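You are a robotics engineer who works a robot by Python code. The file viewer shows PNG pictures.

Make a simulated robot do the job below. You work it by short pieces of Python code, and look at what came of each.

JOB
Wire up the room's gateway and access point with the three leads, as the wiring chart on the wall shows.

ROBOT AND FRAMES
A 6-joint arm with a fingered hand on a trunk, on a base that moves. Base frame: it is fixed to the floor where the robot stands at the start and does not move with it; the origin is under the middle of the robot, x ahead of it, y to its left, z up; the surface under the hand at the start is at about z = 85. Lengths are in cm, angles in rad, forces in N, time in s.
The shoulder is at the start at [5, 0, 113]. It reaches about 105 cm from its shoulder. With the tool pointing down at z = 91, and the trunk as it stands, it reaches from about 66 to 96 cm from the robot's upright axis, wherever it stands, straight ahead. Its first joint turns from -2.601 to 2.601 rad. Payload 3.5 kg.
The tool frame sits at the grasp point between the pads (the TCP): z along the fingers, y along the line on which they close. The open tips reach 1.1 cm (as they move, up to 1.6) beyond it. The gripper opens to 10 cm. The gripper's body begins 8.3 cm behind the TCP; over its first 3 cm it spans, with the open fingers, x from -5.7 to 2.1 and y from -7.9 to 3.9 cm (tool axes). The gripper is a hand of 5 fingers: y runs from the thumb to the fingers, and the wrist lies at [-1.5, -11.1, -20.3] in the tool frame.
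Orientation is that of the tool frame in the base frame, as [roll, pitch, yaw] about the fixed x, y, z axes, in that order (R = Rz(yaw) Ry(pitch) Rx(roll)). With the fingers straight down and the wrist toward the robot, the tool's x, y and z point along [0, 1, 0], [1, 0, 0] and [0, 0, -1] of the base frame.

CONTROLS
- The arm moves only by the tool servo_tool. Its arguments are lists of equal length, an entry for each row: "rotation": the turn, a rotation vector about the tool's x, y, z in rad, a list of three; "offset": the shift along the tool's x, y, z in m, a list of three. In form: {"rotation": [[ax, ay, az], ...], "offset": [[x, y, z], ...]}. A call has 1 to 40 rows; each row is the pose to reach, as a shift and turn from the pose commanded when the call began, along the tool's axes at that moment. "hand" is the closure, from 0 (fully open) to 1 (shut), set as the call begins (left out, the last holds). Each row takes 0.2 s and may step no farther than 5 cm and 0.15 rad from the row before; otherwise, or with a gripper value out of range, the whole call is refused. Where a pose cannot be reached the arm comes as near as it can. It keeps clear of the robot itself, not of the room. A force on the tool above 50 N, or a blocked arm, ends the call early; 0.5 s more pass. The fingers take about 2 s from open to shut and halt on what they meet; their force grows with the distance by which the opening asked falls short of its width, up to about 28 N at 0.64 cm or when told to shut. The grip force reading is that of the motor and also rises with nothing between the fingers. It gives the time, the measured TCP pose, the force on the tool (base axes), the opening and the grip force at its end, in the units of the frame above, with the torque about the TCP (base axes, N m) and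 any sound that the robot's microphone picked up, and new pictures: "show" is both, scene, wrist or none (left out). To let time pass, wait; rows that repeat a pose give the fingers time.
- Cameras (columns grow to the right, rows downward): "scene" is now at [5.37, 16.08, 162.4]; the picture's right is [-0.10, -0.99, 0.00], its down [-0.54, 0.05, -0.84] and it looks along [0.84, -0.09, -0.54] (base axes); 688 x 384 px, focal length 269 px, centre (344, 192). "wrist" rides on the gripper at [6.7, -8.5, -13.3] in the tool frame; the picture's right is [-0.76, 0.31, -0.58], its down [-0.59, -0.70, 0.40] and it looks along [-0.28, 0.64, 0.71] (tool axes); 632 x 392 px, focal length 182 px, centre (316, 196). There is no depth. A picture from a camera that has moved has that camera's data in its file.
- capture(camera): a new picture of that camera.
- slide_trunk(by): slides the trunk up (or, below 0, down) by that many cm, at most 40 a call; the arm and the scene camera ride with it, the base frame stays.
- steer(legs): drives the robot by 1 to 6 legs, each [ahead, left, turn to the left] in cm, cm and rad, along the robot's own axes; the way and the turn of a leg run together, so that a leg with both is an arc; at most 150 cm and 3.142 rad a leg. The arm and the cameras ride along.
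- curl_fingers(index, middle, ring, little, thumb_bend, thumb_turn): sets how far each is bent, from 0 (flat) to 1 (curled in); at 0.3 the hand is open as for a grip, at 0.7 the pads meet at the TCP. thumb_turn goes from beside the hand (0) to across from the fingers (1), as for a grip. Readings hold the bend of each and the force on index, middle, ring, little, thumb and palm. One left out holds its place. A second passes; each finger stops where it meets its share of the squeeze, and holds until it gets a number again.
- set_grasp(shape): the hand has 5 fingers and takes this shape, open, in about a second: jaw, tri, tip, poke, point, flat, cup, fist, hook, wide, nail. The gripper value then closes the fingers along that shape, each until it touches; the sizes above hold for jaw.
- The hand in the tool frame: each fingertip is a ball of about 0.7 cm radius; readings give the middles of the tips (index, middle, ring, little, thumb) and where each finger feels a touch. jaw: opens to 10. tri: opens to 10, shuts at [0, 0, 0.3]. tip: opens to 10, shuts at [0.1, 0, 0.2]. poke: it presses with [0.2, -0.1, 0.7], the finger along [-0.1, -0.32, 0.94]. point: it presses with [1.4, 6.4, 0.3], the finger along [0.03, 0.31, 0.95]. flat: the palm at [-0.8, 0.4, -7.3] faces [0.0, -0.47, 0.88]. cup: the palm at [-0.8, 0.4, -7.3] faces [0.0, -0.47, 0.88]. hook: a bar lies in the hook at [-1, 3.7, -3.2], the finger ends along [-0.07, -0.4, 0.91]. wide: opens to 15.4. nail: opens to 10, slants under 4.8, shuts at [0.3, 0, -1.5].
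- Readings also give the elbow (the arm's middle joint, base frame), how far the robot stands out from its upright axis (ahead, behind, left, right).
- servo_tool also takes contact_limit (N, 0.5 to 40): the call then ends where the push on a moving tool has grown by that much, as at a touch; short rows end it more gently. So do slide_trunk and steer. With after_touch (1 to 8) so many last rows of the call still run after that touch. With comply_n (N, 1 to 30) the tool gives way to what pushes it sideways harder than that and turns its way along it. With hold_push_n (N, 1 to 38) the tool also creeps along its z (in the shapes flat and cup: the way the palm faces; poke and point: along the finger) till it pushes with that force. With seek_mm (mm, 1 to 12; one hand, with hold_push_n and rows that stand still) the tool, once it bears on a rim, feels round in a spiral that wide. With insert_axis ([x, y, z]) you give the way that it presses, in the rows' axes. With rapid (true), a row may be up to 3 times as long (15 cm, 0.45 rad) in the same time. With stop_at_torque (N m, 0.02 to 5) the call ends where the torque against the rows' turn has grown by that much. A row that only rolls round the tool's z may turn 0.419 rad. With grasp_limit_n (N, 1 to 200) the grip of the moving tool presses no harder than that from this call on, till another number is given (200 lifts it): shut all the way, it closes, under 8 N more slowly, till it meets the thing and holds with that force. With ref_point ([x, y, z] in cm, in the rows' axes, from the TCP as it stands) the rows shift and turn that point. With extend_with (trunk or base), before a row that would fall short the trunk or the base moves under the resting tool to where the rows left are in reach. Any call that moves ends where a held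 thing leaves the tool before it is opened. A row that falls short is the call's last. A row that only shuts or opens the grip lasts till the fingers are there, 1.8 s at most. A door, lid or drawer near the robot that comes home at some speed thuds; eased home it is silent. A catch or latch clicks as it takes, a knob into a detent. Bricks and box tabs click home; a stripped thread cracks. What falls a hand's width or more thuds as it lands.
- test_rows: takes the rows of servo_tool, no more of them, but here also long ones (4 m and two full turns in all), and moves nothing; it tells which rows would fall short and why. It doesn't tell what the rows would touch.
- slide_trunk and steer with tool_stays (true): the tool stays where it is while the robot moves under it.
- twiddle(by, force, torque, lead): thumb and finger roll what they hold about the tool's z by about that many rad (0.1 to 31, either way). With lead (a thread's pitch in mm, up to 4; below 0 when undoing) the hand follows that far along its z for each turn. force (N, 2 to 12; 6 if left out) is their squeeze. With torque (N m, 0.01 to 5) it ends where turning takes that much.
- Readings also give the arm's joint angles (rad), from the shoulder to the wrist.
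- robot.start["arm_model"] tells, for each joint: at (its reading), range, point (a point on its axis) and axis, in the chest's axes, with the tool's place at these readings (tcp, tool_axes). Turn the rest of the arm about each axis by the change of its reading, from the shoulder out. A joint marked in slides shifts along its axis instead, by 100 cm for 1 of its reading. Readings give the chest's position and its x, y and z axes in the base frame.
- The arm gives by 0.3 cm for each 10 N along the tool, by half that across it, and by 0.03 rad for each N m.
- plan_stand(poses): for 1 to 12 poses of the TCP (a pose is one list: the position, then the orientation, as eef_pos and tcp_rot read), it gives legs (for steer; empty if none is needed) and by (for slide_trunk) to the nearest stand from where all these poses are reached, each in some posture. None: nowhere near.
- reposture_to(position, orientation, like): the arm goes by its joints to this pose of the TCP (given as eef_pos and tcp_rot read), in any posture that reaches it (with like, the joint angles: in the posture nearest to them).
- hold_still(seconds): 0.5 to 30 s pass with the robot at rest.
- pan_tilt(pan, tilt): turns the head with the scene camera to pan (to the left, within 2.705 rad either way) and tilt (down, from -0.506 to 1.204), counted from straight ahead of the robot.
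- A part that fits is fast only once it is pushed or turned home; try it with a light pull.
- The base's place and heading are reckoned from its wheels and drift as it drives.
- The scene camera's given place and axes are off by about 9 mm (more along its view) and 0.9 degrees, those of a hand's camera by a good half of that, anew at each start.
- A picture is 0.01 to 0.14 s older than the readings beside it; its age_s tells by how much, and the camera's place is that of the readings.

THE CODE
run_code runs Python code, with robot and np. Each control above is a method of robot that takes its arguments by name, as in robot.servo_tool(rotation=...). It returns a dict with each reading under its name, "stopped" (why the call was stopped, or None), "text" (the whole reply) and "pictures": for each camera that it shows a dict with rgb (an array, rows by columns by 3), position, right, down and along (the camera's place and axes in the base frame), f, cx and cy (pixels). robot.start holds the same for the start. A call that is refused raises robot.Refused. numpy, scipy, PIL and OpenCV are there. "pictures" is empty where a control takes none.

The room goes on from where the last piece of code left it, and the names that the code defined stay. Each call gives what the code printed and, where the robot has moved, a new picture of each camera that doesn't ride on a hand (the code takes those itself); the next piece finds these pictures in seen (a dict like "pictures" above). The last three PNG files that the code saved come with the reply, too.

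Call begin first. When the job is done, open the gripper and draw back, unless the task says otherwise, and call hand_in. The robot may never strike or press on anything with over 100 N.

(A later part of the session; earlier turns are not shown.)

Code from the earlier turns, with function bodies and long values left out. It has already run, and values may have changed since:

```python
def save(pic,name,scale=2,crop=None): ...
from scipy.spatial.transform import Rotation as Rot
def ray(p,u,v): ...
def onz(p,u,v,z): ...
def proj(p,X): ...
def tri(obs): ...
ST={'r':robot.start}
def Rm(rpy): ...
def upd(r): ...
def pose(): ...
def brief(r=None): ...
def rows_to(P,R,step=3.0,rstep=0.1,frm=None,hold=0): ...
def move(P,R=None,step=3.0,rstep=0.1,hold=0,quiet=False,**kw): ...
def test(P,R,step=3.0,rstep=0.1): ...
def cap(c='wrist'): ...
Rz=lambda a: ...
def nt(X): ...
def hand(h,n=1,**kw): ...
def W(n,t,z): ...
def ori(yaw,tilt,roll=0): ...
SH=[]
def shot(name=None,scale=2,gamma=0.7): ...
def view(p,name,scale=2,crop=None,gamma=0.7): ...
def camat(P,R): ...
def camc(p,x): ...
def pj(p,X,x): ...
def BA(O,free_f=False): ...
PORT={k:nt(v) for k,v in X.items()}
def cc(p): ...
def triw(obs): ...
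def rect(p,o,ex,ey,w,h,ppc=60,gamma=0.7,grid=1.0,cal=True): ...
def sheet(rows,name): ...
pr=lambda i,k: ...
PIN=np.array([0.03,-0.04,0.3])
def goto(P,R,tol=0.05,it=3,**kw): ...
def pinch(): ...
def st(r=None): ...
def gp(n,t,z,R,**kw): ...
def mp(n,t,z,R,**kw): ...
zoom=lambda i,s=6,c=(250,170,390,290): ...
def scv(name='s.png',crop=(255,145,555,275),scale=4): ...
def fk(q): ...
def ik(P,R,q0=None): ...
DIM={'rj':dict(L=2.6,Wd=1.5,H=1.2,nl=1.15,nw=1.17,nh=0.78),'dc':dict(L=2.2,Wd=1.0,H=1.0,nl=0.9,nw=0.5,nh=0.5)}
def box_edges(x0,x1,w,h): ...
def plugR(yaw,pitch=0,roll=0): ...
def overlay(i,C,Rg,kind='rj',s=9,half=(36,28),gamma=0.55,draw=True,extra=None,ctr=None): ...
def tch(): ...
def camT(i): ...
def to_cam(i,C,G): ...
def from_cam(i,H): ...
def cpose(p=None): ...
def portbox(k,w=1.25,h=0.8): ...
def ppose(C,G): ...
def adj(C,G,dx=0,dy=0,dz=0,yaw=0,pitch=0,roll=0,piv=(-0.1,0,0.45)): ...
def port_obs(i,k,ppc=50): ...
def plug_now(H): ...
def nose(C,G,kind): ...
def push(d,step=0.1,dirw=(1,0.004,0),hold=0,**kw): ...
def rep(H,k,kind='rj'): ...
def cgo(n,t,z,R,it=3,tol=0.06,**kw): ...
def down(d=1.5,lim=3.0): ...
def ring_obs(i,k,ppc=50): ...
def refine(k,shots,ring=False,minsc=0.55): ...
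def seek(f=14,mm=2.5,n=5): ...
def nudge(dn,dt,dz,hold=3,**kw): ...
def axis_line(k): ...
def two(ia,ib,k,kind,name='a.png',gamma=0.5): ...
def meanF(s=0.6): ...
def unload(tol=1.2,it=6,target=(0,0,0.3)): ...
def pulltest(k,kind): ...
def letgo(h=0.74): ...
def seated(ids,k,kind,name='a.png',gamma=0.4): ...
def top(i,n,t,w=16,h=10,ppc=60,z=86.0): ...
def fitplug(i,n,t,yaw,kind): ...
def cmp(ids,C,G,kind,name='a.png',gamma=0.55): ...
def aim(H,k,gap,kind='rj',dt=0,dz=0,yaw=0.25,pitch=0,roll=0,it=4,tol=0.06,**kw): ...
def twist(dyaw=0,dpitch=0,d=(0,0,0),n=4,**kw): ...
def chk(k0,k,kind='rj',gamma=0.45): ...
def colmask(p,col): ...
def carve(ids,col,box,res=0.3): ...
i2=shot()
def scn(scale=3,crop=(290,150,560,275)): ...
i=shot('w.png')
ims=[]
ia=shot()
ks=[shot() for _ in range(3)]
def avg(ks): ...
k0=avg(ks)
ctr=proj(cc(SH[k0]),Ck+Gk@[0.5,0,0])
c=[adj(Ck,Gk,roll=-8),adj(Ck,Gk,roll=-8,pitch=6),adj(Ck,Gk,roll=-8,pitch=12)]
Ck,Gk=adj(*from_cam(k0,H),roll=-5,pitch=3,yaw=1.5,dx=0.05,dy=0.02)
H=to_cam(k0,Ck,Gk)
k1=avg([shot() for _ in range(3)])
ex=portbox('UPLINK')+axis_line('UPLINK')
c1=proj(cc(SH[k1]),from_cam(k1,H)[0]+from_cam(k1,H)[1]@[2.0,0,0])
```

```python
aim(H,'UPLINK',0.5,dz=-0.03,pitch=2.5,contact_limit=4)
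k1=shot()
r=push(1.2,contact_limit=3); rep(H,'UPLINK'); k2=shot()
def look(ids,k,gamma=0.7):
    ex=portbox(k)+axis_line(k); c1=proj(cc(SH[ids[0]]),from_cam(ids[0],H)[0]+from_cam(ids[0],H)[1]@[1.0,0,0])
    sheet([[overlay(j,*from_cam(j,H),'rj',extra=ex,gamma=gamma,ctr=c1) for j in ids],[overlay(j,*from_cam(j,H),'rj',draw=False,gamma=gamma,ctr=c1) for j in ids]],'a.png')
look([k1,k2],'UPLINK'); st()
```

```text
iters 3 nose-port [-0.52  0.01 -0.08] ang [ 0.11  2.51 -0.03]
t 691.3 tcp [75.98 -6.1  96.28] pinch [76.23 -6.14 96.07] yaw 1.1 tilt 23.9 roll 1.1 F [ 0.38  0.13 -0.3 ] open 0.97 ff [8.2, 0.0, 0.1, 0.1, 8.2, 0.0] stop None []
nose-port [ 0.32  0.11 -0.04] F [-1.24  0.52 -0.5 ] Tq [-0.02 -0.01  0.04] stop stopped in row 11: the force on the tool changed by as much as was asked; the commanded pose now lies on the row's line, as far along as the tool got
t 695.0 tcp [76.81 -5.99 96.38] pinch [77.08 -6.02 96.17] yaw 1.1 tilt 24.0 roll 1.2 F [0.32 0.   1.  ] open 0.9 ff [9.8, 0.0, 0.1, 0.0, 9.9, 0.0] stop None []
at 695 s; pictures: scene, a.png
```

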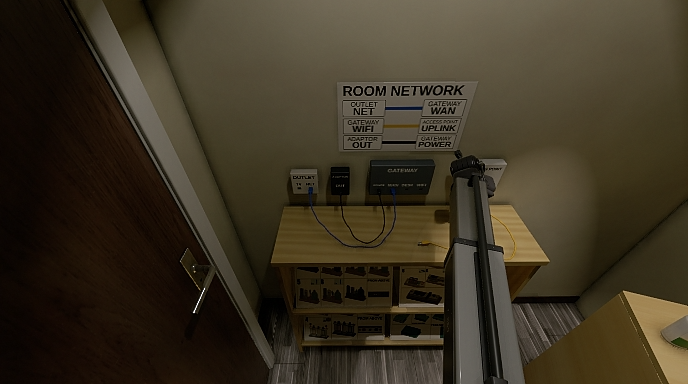

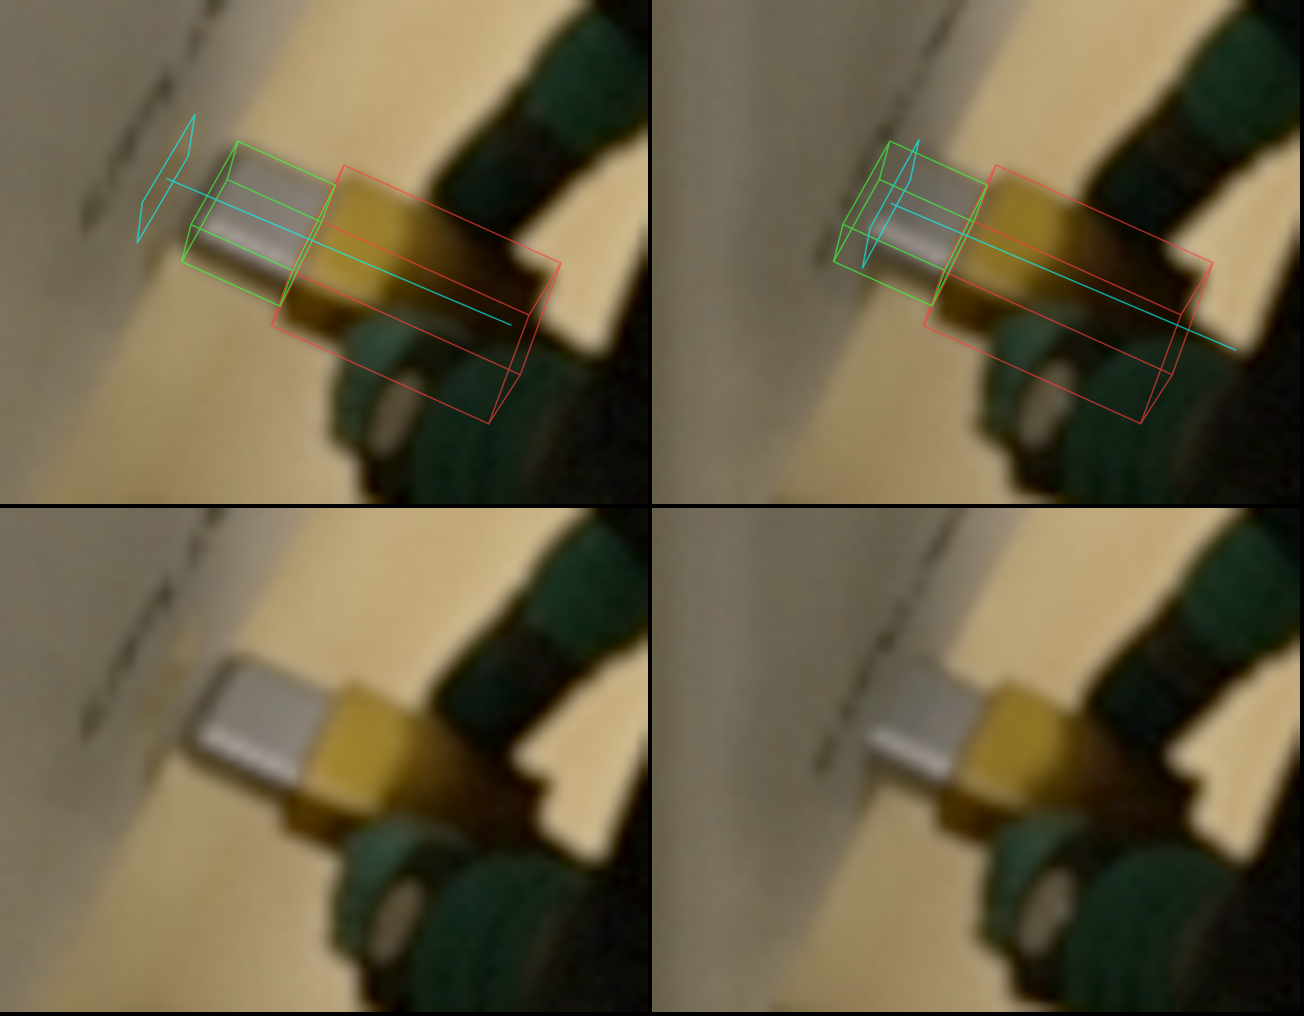

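```python
nudge(0.05,0,-0.1); rep(H,'UPLINK')
r=push(1.3,dirw=(1,0,-0.03),contact_limit=9); rep(H,'UPLINK'); k3=shot()
look([k2,k3],'UPLINK'); st(); print(meanF())
```

```text
meanF [-1.07  0.25 -0.05]
nose-port [ 0.45  0.07 -0.32] F [-1.17  0.02  0.3 ] Tq [0.01 0.03 0.02] stop None
nose-port [ 0.83 -0.03 -0.03] F [-4.5   1.09  1.6 ] Tq [ 0.   -0.03  0.04] stop stopped in row 12: the force on the tool changed by as much as was asked; the commanded pose now lies on the row's line, as far along as the tool got
t 699.5 tcp [77.5  -6.18 96.39] pinch [77.71 -6.26 96.2 ] yaw 1.2 tilt 24.0 roll 1.1 F [-3.68  0.85  2.4 ] open 1.57 ff [18.5, 0.0, 0.0, 0.0, 19.2, 0.1] stop None []
[-4.25  0.5   2.14]
at 700 s; pictures: scene, a.png
```

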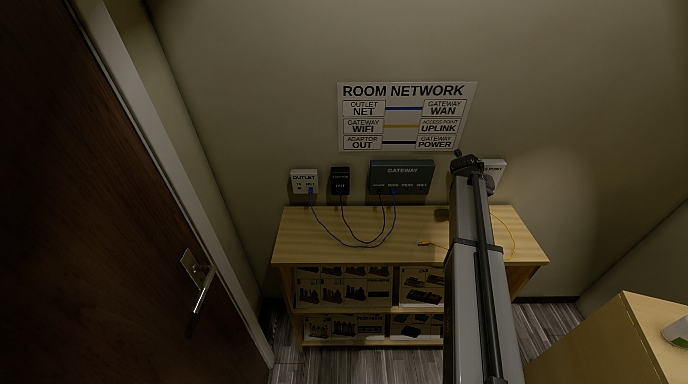

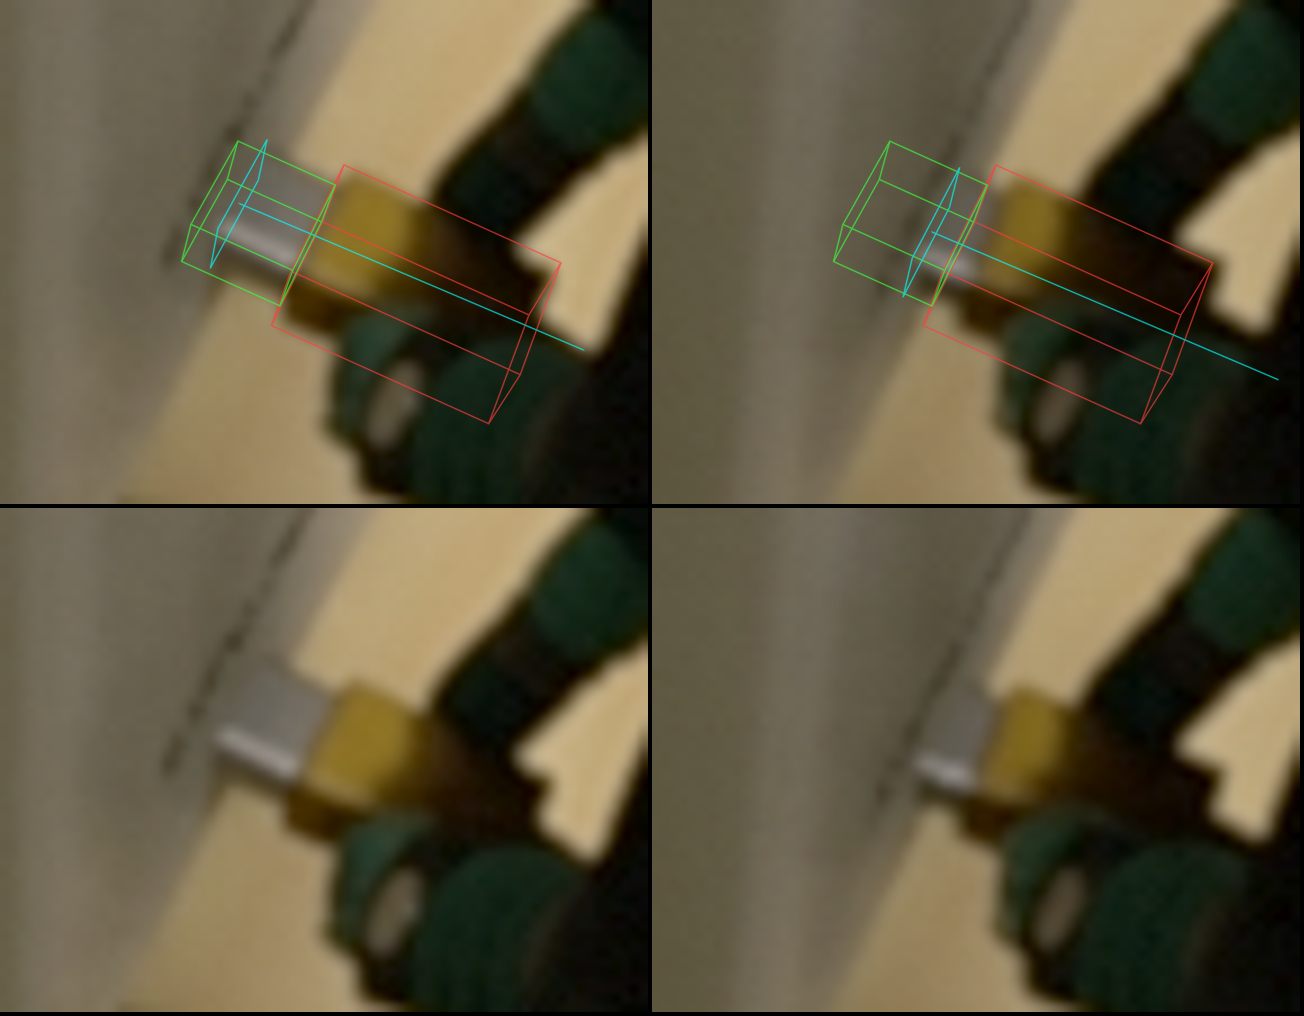

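```python
nudge(0,0.1,-0.02); rep(H,'UPLINK')
r=push(1.2,dirw=(1,0.02,-0.03),contact_limit=13); rep(H,'UPLINK'); k4=shot()
look([k3,k4],'UPLINK'); st(); print(meanF())
```

```text
meanF [-4.18 -1.39  3.22]
nose-port [0.98 0.01 0.08] F [-5.65 -1.42  3.1 ] Tq [-0.01  0.02  0.  ] stop None
nose-port [1.52 0.15 0.13] F [-4.37  0.4   2.8 ] Tq [-0.   -0.02 -0.07] stop stopped in row 12: the force on the tool changed by as much as was asked; the commanded pose now lies on the row's line, as far along as the tool got
  >> heard: snap
t 705.0 tcp [78.14 -6.02 96.32] pinch [78.31 -6.22 96.11] yaw 1.0 tilt 23.9 roll 0.8 F [-3.03 -1.04  3.9 ] open 1.51 ff [19.1, 0.1, 0.0, 0.0, 19.1, 0.0] stop None []
[-3.56 -0.34  4.22]
at 706 s; pictures: scene, a.png
```

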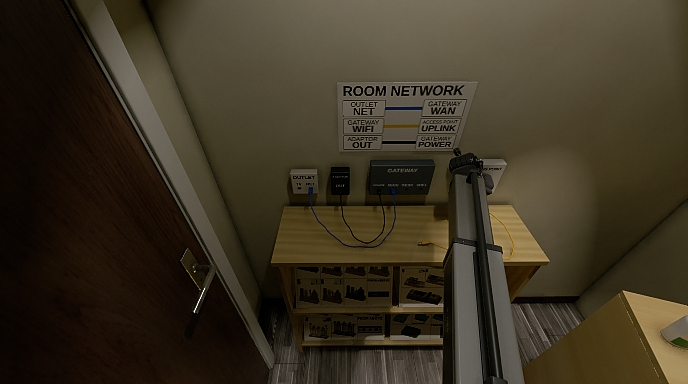

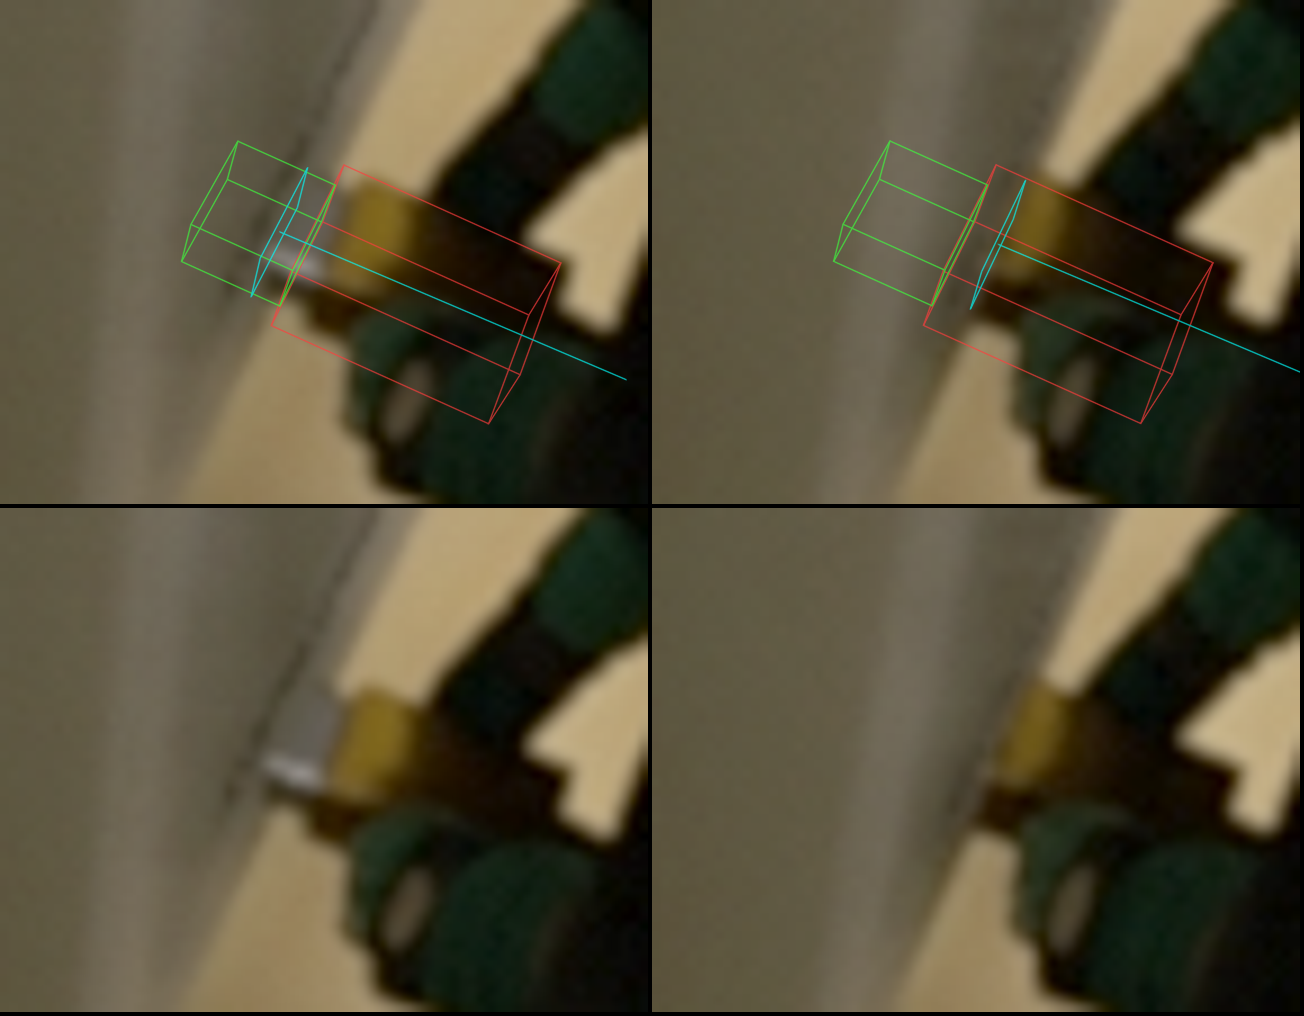

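```python
pulltest('UPLINK','rj'); k5=shot()
hand(0.72,3); k6=shot(); letgo(0.72); k7=shot('w.png')
seated([k5,k6,k7],'UPLINK','rj',gamma=0.6)
s=scv('s.png')
```

```text
unloaded [-0.2  -0.87  0.01]
nose-port [ 1.46  0.08 -0.01] F [ 0.01 -0.63  0.2 ] Tq [ 0.03 -0.01 -0.02] stop None
pull [ 2.6  -0.01  0.87]
nose-port [1.26 0.05 0.14] F [ 2.98 -0.35  0.4 ] Tq [ 0.02 -0.    0.01] stop None
nose-port [1.7  0.13 0.2 ] F [-8.96  1.46  0.9 ] Tq [ 0.02  0.02 -0.09] stop None
unloaded [-0.43  0.13 -0.42]
t 728.9 tcp [78.23 -5.94 96.46] pinch [78.38 -5.88 96.17] yaw 1.2 tilt 23.8 roll 0.6 F [-0.22  0.03  0.4 ] open 3.22 ff [0.1, 0.0, 0.0, 0.0, 0.0, 0.1] stop None []
t 730.5 tcp [77.3  -5.97 99.  ] pinch [77.45 -5.92 98.71] yaw 1.2 tilt 23.8 roll 0.6 F [-0.5  -0.38  0.2 ] open 3.22 ff [0.1, 0.0, 0.0, 0.0, 0.0, 0.0] stop None []
t 731.6 tcp [ 73.21  -5.92 102.34] pinch [ 73.36  -5.87 102.05] yaw 1.2 tilt 24.0 roll 0.6 F [-0.12 -0.89  0.  ] open 3.22 ff [0.0, 0.0, 0.0, 0.1, 0.0, 0.0] stop None []
at 732 s; pictures: scene, w.png, a.png, s.png
```

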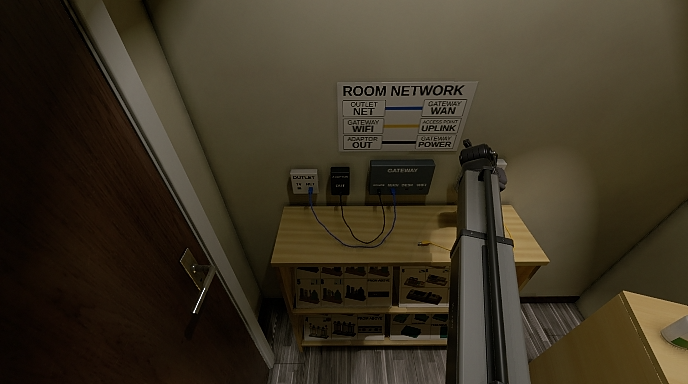

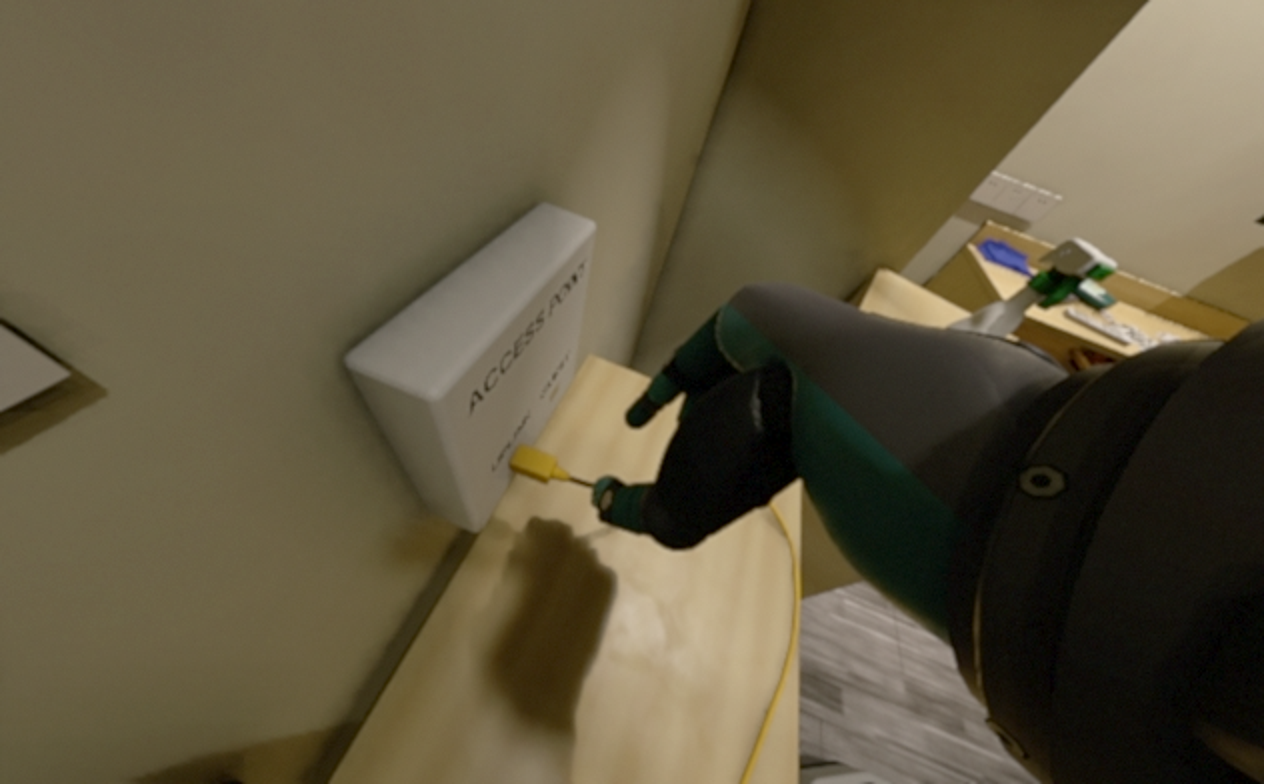

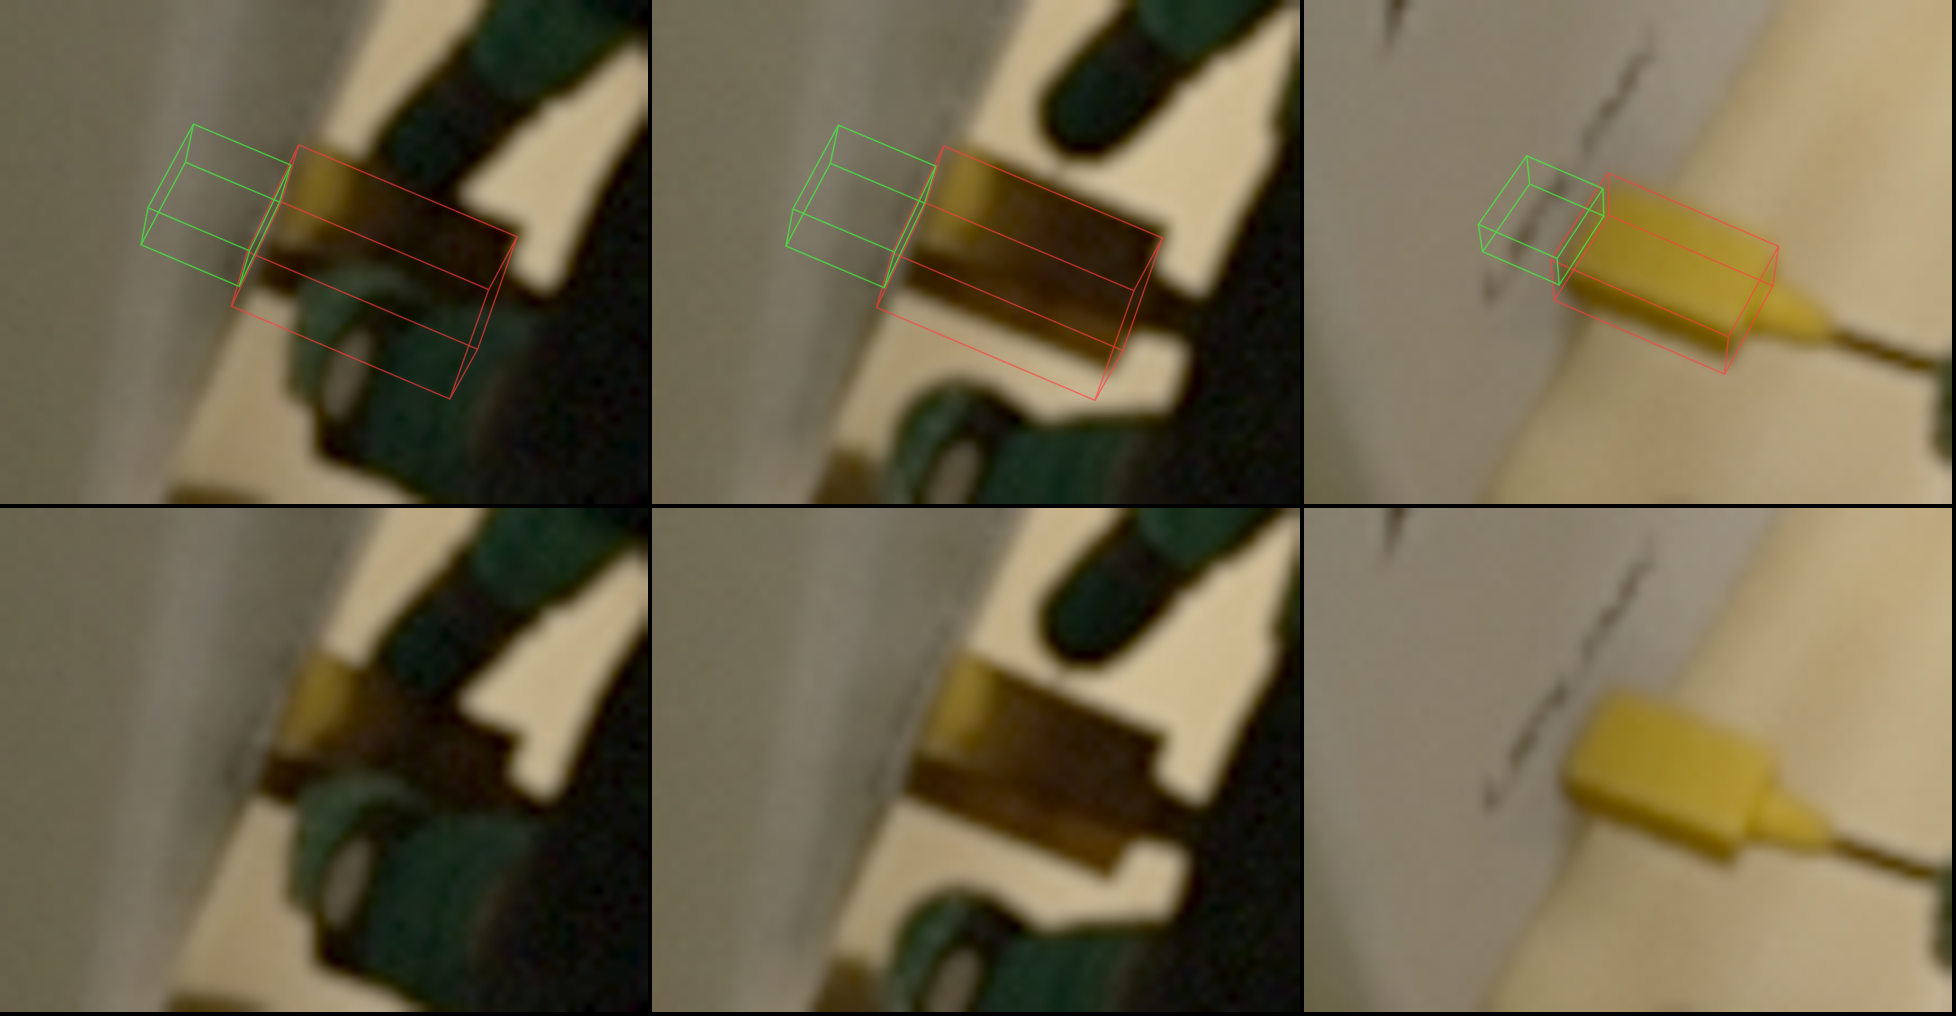

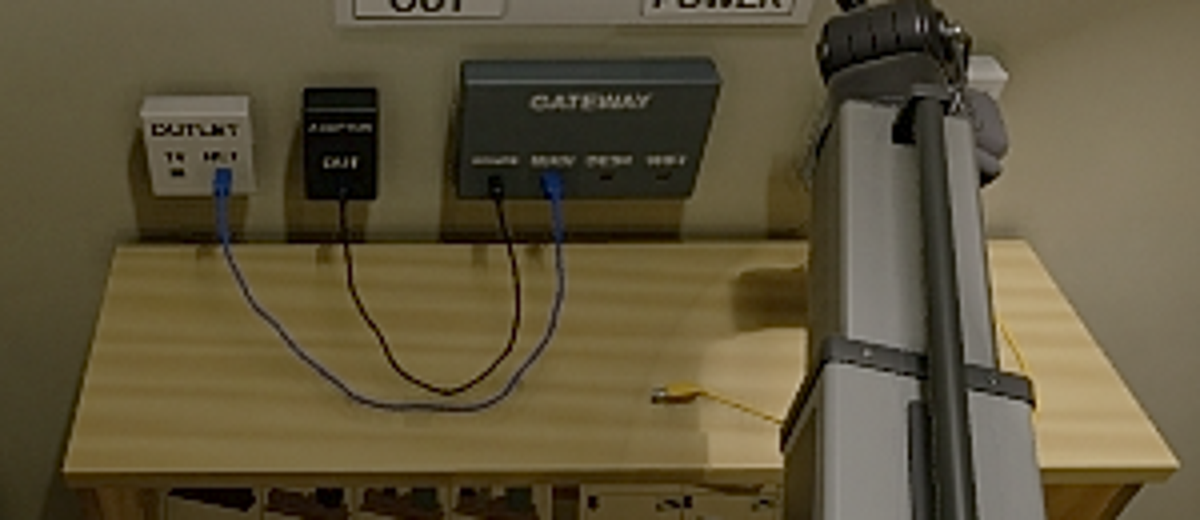

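```python
wp=[(69,3,103,5),(69,10,99,35),(68,12,97,70),(63.5,11,93,95)]
for (n,t,z,yaw) in wp:
    R=ori(yaw,25); P=W(n,t,z)-R@PIN; q,ok=ik(P,R); P1,R1=fk(q); print(ok,np.round(q,2),np.round(np.linalg.norm(P1-P),2))
js=[]
for (n,t,z,yaw) in wp:
    mp(n,t,z,ori(yaw,25),step=1.5,rstep=0.07,contact_limit=6); js.append(shot())
    if ST['r']['stopped']: break
view(SH[js[-1]],'w.png',2); s=scv('s.png')
sheet([[top(js[-1],61.5,12.5,16,10,60,86.0)]],'a.png')
```

```text
True [ 0.19  1.71  0.    0.1  -0.56 -1.17  1.52] 0.0
True [ 0.2   1.64  0.    0.06 -0.22 -0.91  0.98] 0.0
True [ 0.32  1.61  0.    0.08  0.41 -0.95  0.05] 0.0
True [ 0.43  1.54  0.    0.09  0.69 -1.18 -0.53] 0.0
t 736.6 tcp [ 68.82   2.96 103.34] pinch [ 68.97   3.03 103.05] yaw 4.7 tilt 24.9 roll 0.1 F [-0.35  0.09  0.4 ] open 3.22 ff [0.0, 0.0, 0.1, 0.1, 0.0, 0.1] stop None []
t 741.5 tcp [68.86  9.84 99.19] pinch [68.96  9.97 98.9 ] yaw 35.2 tilt 25.0 roll 0.5 F [0.38 0.13 0.6 ] open 3.22 ff [0.0, 0.1, 0.1, 0.0, 0.0, 0.0] stop None []
t 744.2 tcp [67.87 11.8  97.35] pinch [67.87 11.96 97.06] yaw 70.0 tilt 25.0 roll 0.1 F [-0.54  0.66  0.7 ] open 3.22 ff [0.0, 0.0, 0.0, 0.0, 0.0, 0.0] stop None []
t 747.6 tcp [63.58 10.79 93.16] pinch [63.52 10.94 92.87] yaw 94.9 tilt 25.0 roll 0.1 F [-0.48  0.47  0.7 ] open 3.22 ff [0.0, 0.0, 0.1, 0.0, 0.0, 0.0] stop None []
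at 748 s; pictures: scene, w.png, s.png, a.png
```

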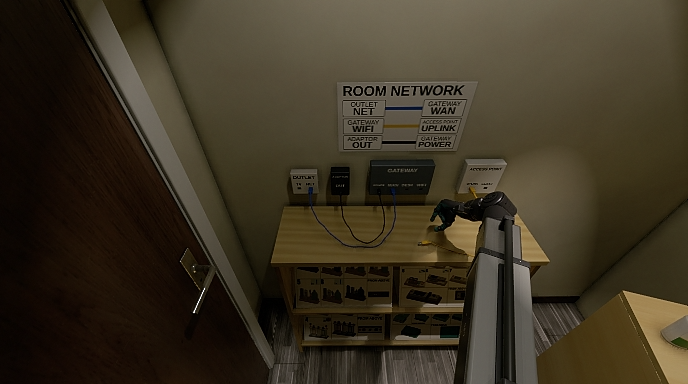

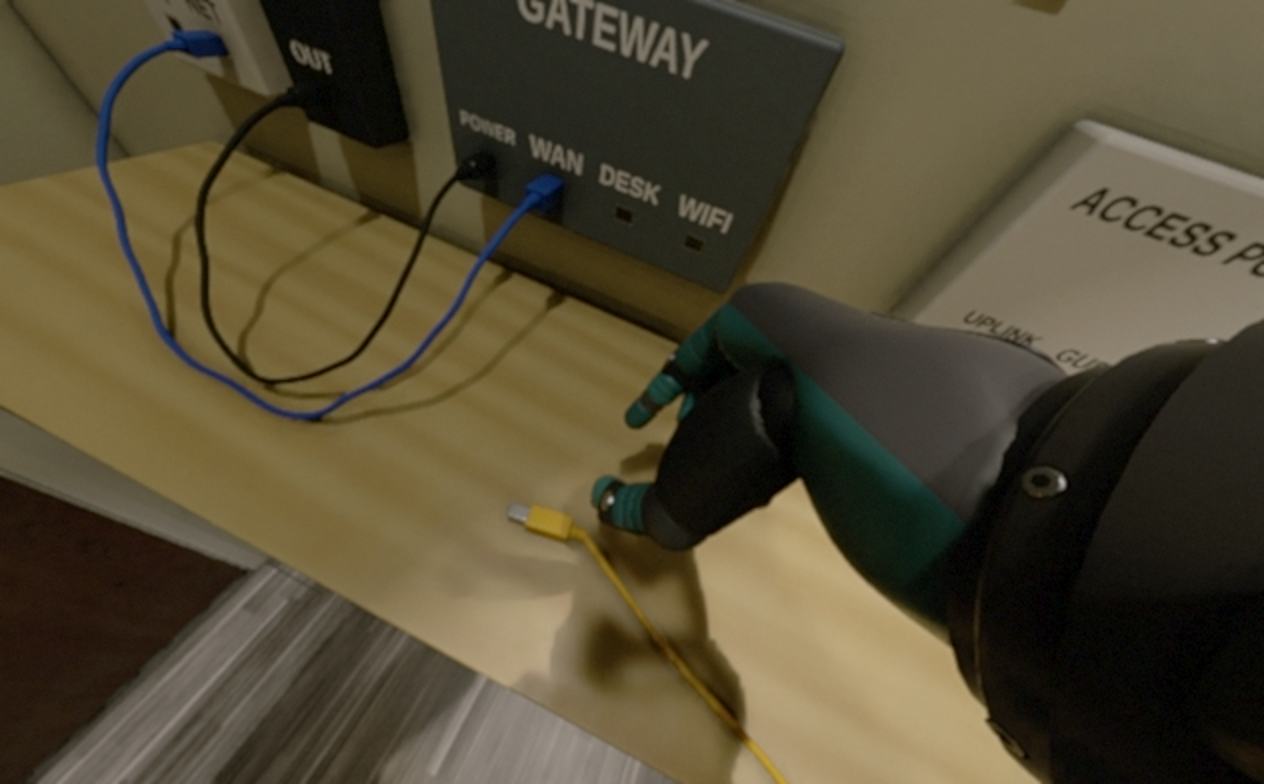

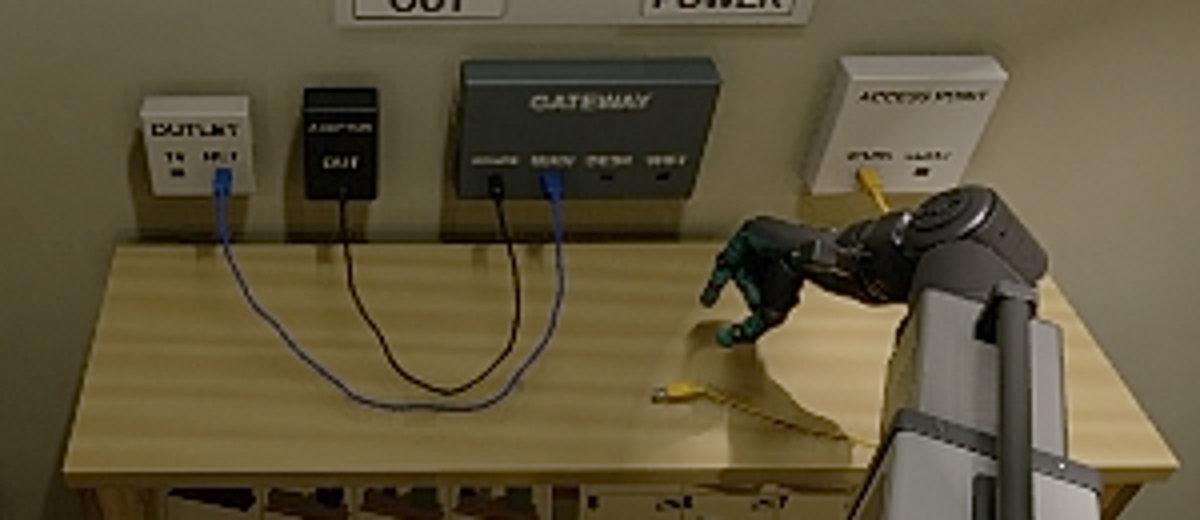

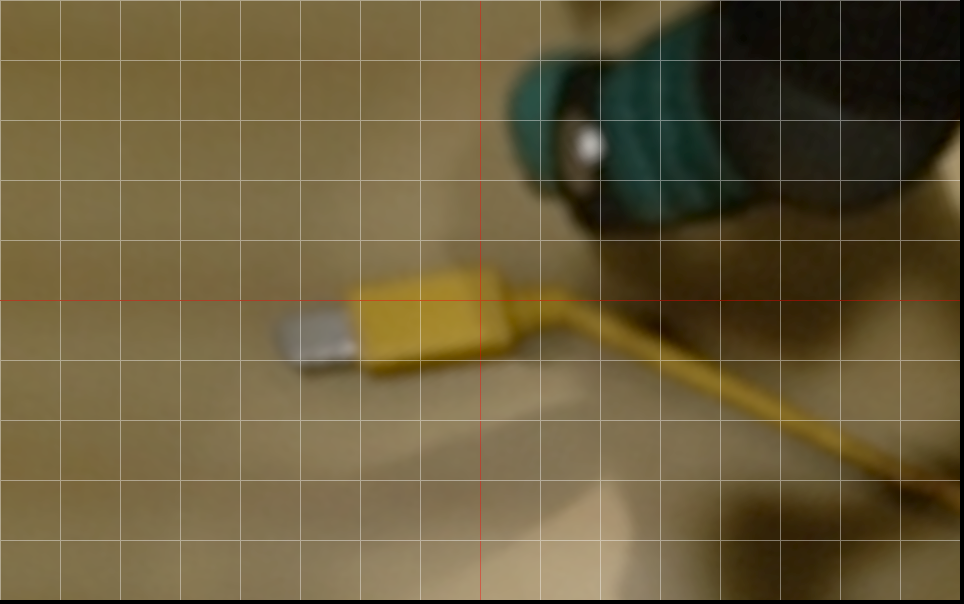

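```python
Rp=ori(99,25,-1.5)
cgo(61.3,12.0,89.5,Rp,step=1.0,contact_limit=4); j1=avg([shot() for _ in range(2)])
C,G=fitplug(0,61.1,13.35,99,'rj')
cmp([js[-2],js[-1],j1],C,G,'rj',gamma=0.6)
```

```text
cam pinch [61.24 11.88 89.52]
t 752.0 tcp [61.28 11.71 89.64] pinch [61.21 11.86 89.35] yaw 99.3 tilt 24.6 roll 1.6 F [ 0.54 -0.34  0.1 ] open 3.22 ff [0.0, 0.1, 0.0, 0.0, 0.0, 0.1] stop None []
at 753 s; pictures: scene, a.png
```

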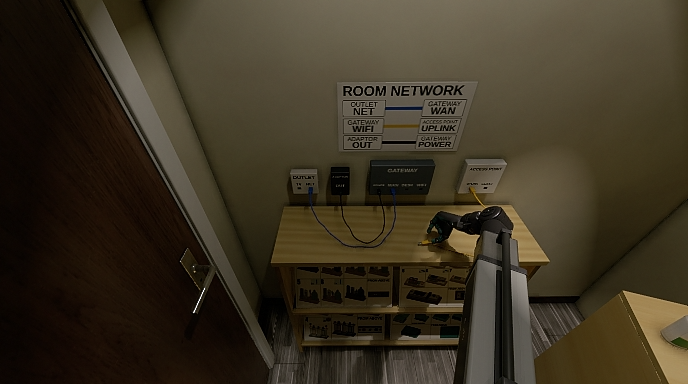

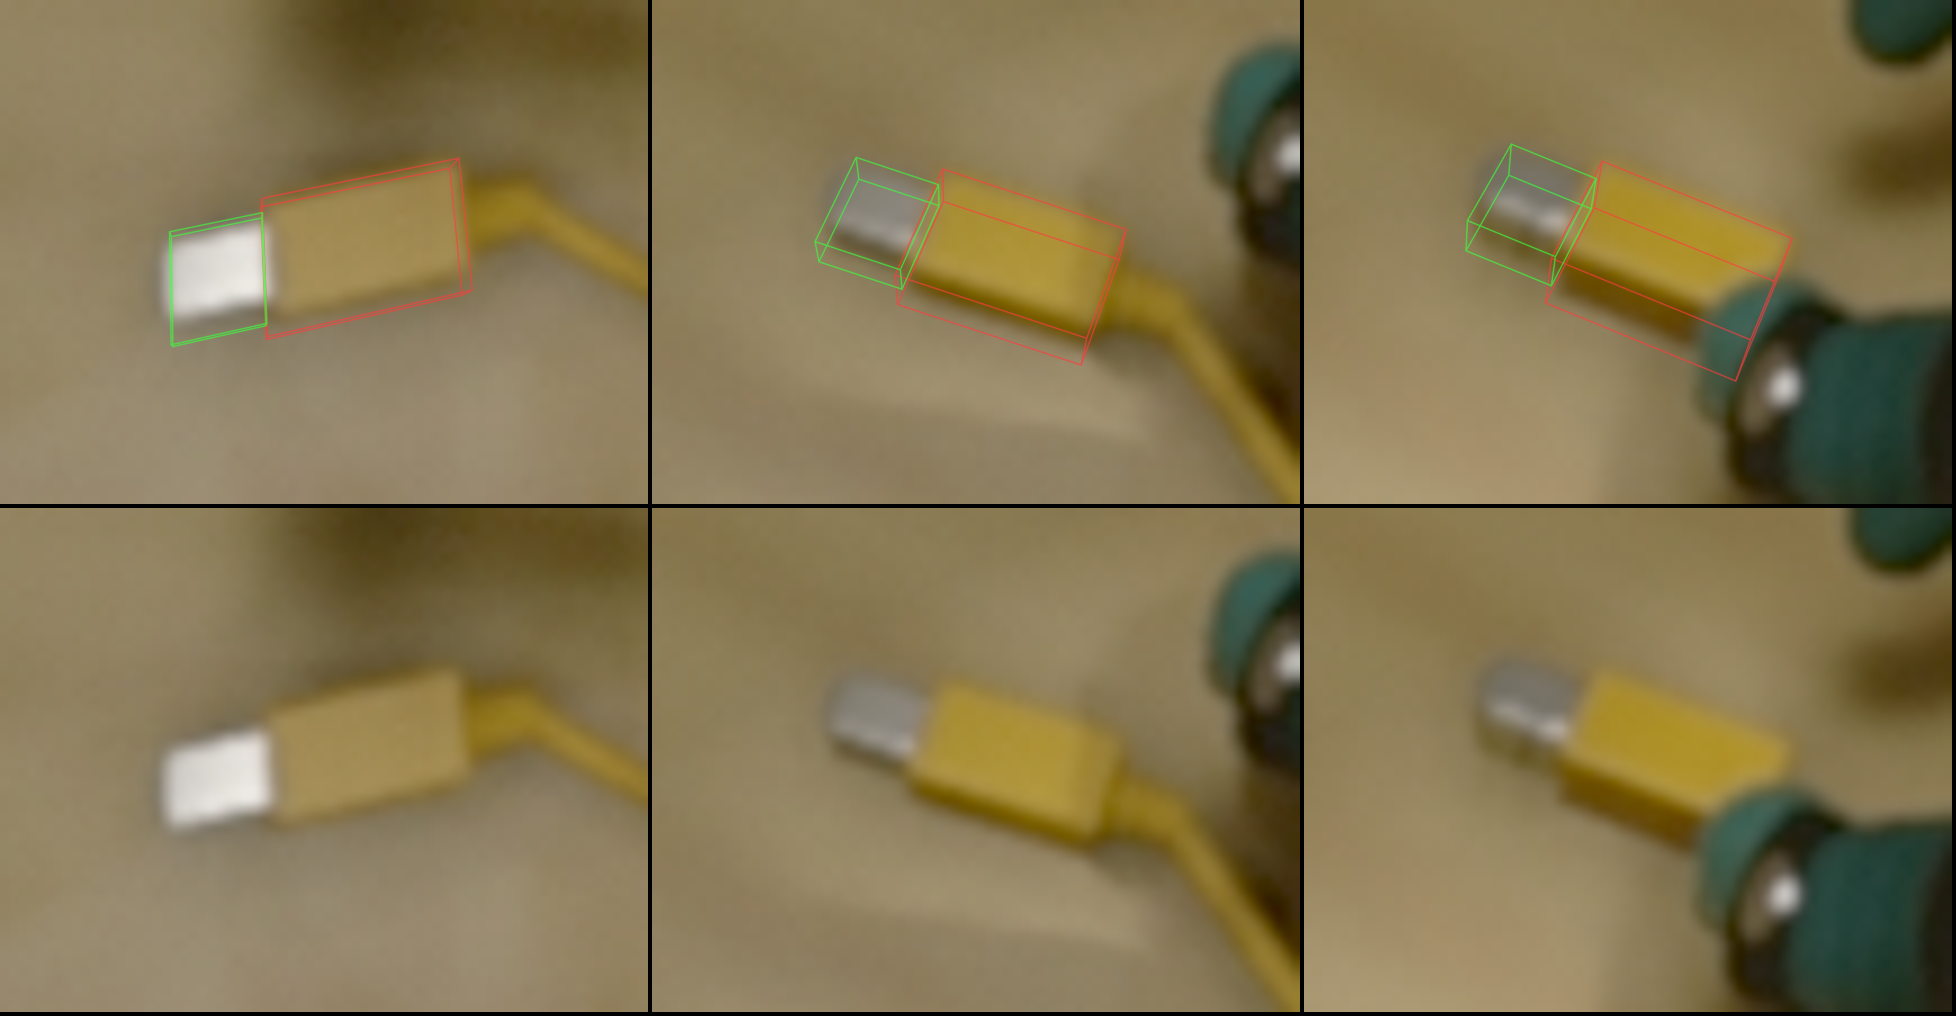

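```python
Cs_=W(61.25,13.38,85.725); Gs_=plugR(100)@Rot.from_euler('x',-90,degrees=True).as_matrix()
print('top faces',nt(Gs_[:,2]))
lat=np.array([np.sin(np.radians(100)),-np.cos(np.radians(100))])
tg=np.array([61.25,13.38])+0.75*lat
Rp=ori(100,25,0)
cgo(tg[0],tg[1],87.8,Rp,step=0.7,contact_limit=4); j2=shot()
cgo(tg[0],tg[1],86.4,Rp,step=0.4,contact_limit=3); j3=shot(); tch()
P0,R0=cpose(SH[j3]); tp=np.array(SH[j3]['tips']); print('idx',nt(P0+R0@tp[0]),'th',nt(P0+R0@tp[4]))
cmp([j1,j2,j3],Cs_,Gs_,'rj',gamma=0.6)
```

```text
top faces [-0.98 -0.17  0.  ]
cam pinch [62.16 13.45 87.69]
t 755.5 tcp [62.1  13.25 87.96] pinch [62.02 13.4  87.67] yaw 99.8 tilt 25.0 roll -0.3 F [-0.09 -0.03 -0.3 ] open 3.22 ff [0.0, 0.0, 0.1, 0.1, 0.0, 0.0] stop None []
cam pinch [61.92 13.67 86.46]
t 758.6 tcp [62.08 13.51 86.69] pinch [61.99 13.66 86.41] yaw 99.8 tilt 25.3 roll -0.2 F [0.06 0.44 0.1 ] open 3.24 ff [0.0, 0.1, 0.0, 0.0, 0.0, 0.0] stop None []
touch None tips [-0.01, 2.08, 0.33] [0.05, -2.19, 0.32] grip 0.0
idx [64.01 14.   86.41] th [59.8  13.33 86.46]
at 759 s; pictures: scene, a.png
```

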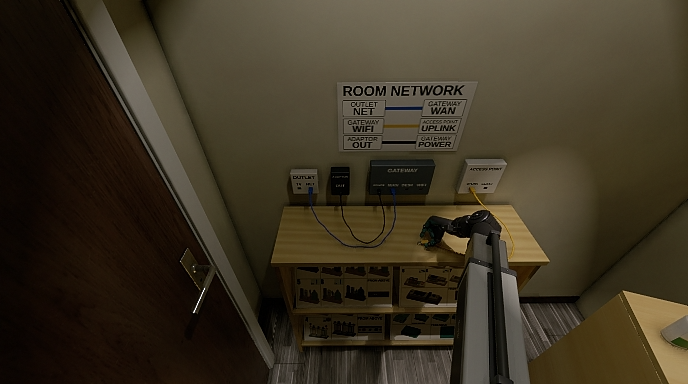

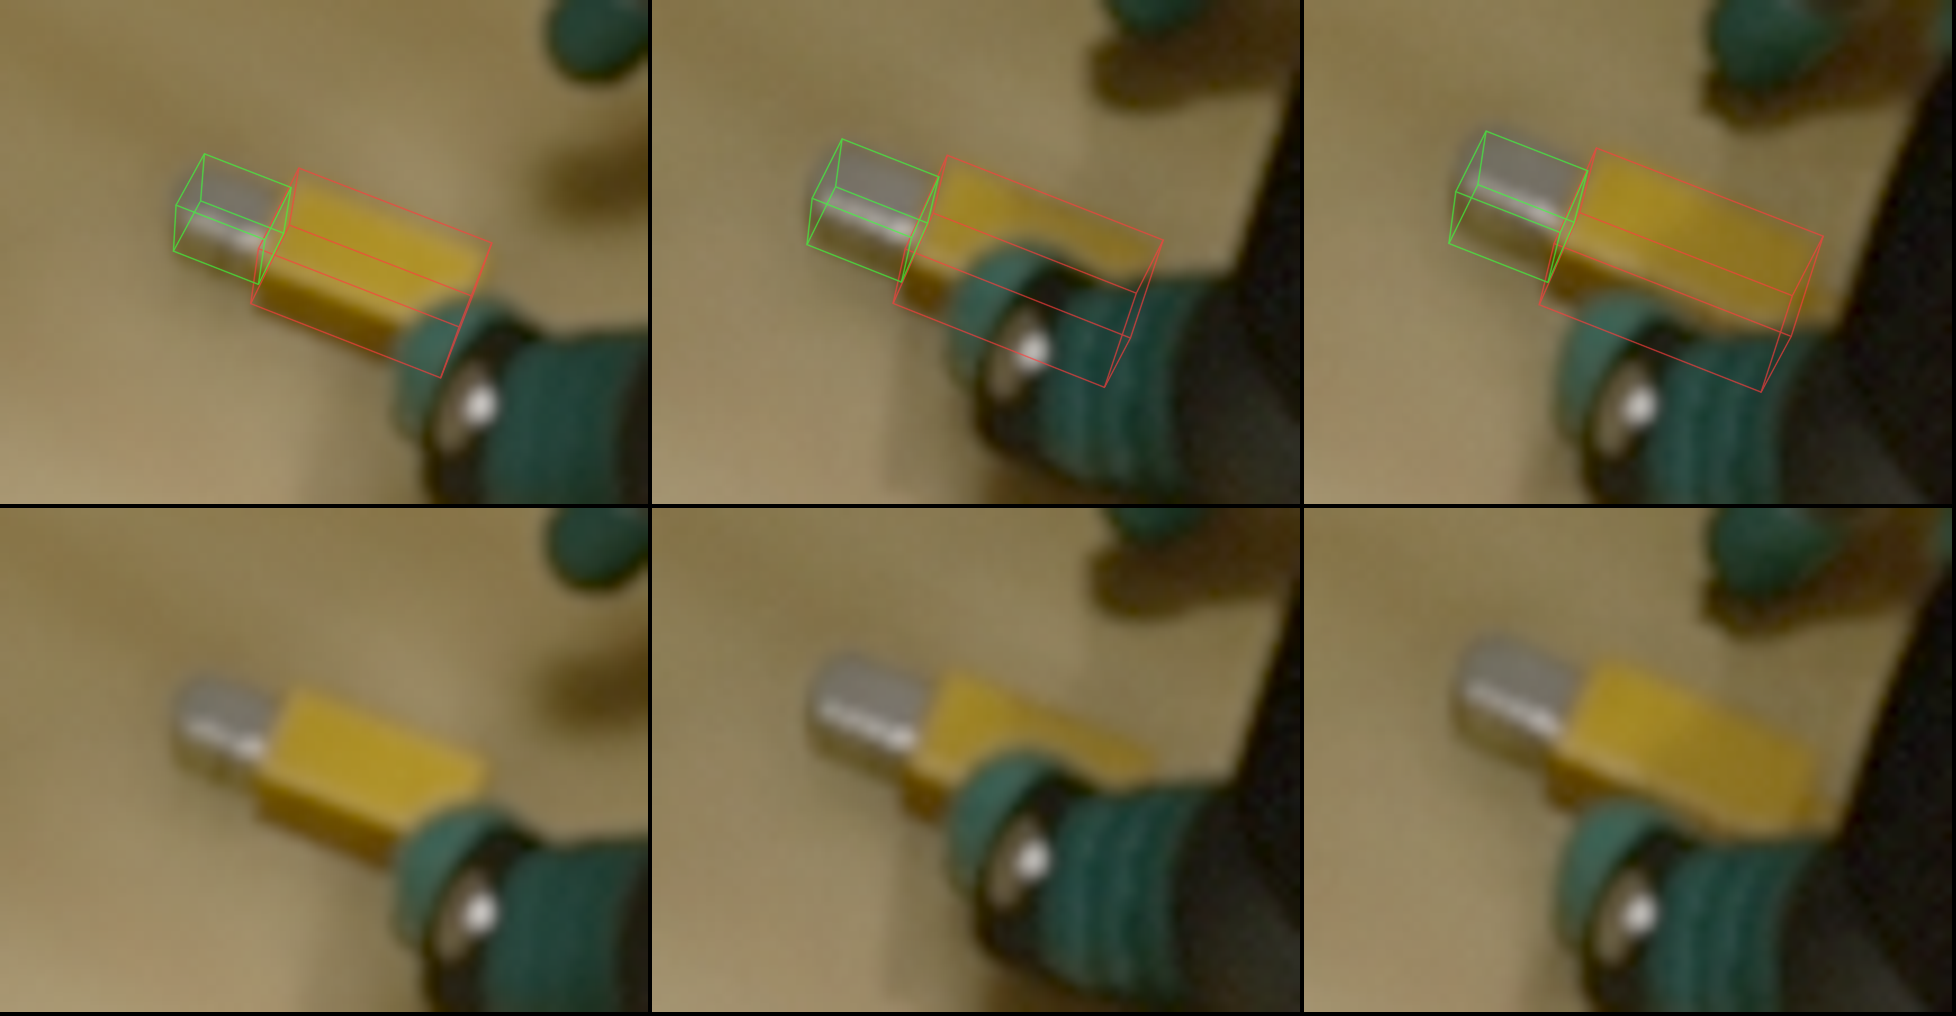

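```python
nudge(0.08,-0.5,-0.18,hold=1); j4=shot()
P0,R0=cpose(SH[j4]); tp=np.array(SH[j4]['tips']); print('th',nt(P0+R0@tp[4]))
push(0.3,dirw=(lat[0],lat[1],0.0),contact_limit=3)
push(0.8,dirw=(lat[0],lat[1],0.45),contact_limit=3); j5=shot(); st()
P0,R0=cpose(SH[j5]); tp=np.array(SH[j5]['tips']); print('th',nt(P0+R0@tp[4]))
cmp([j4,j5],Cs_,Gs_,'rj',gamma=0.6)
```

```text
th [59.82 12.72 86.27]
t 764.9 tcp [63.   13.14 86.9 ] pinch [62.91 13.28 86.61] yaw 99.8 tilt 25.2 roll -0.3 F [-0.19  0.25  0.3 ] open 3.24 ff [0.0, 0.0, 0.0, 0.1, 0.1, 0.0] stop None []
th [60.81 12.91 86.64]
at 765 s; pictures: scene, a.png
```

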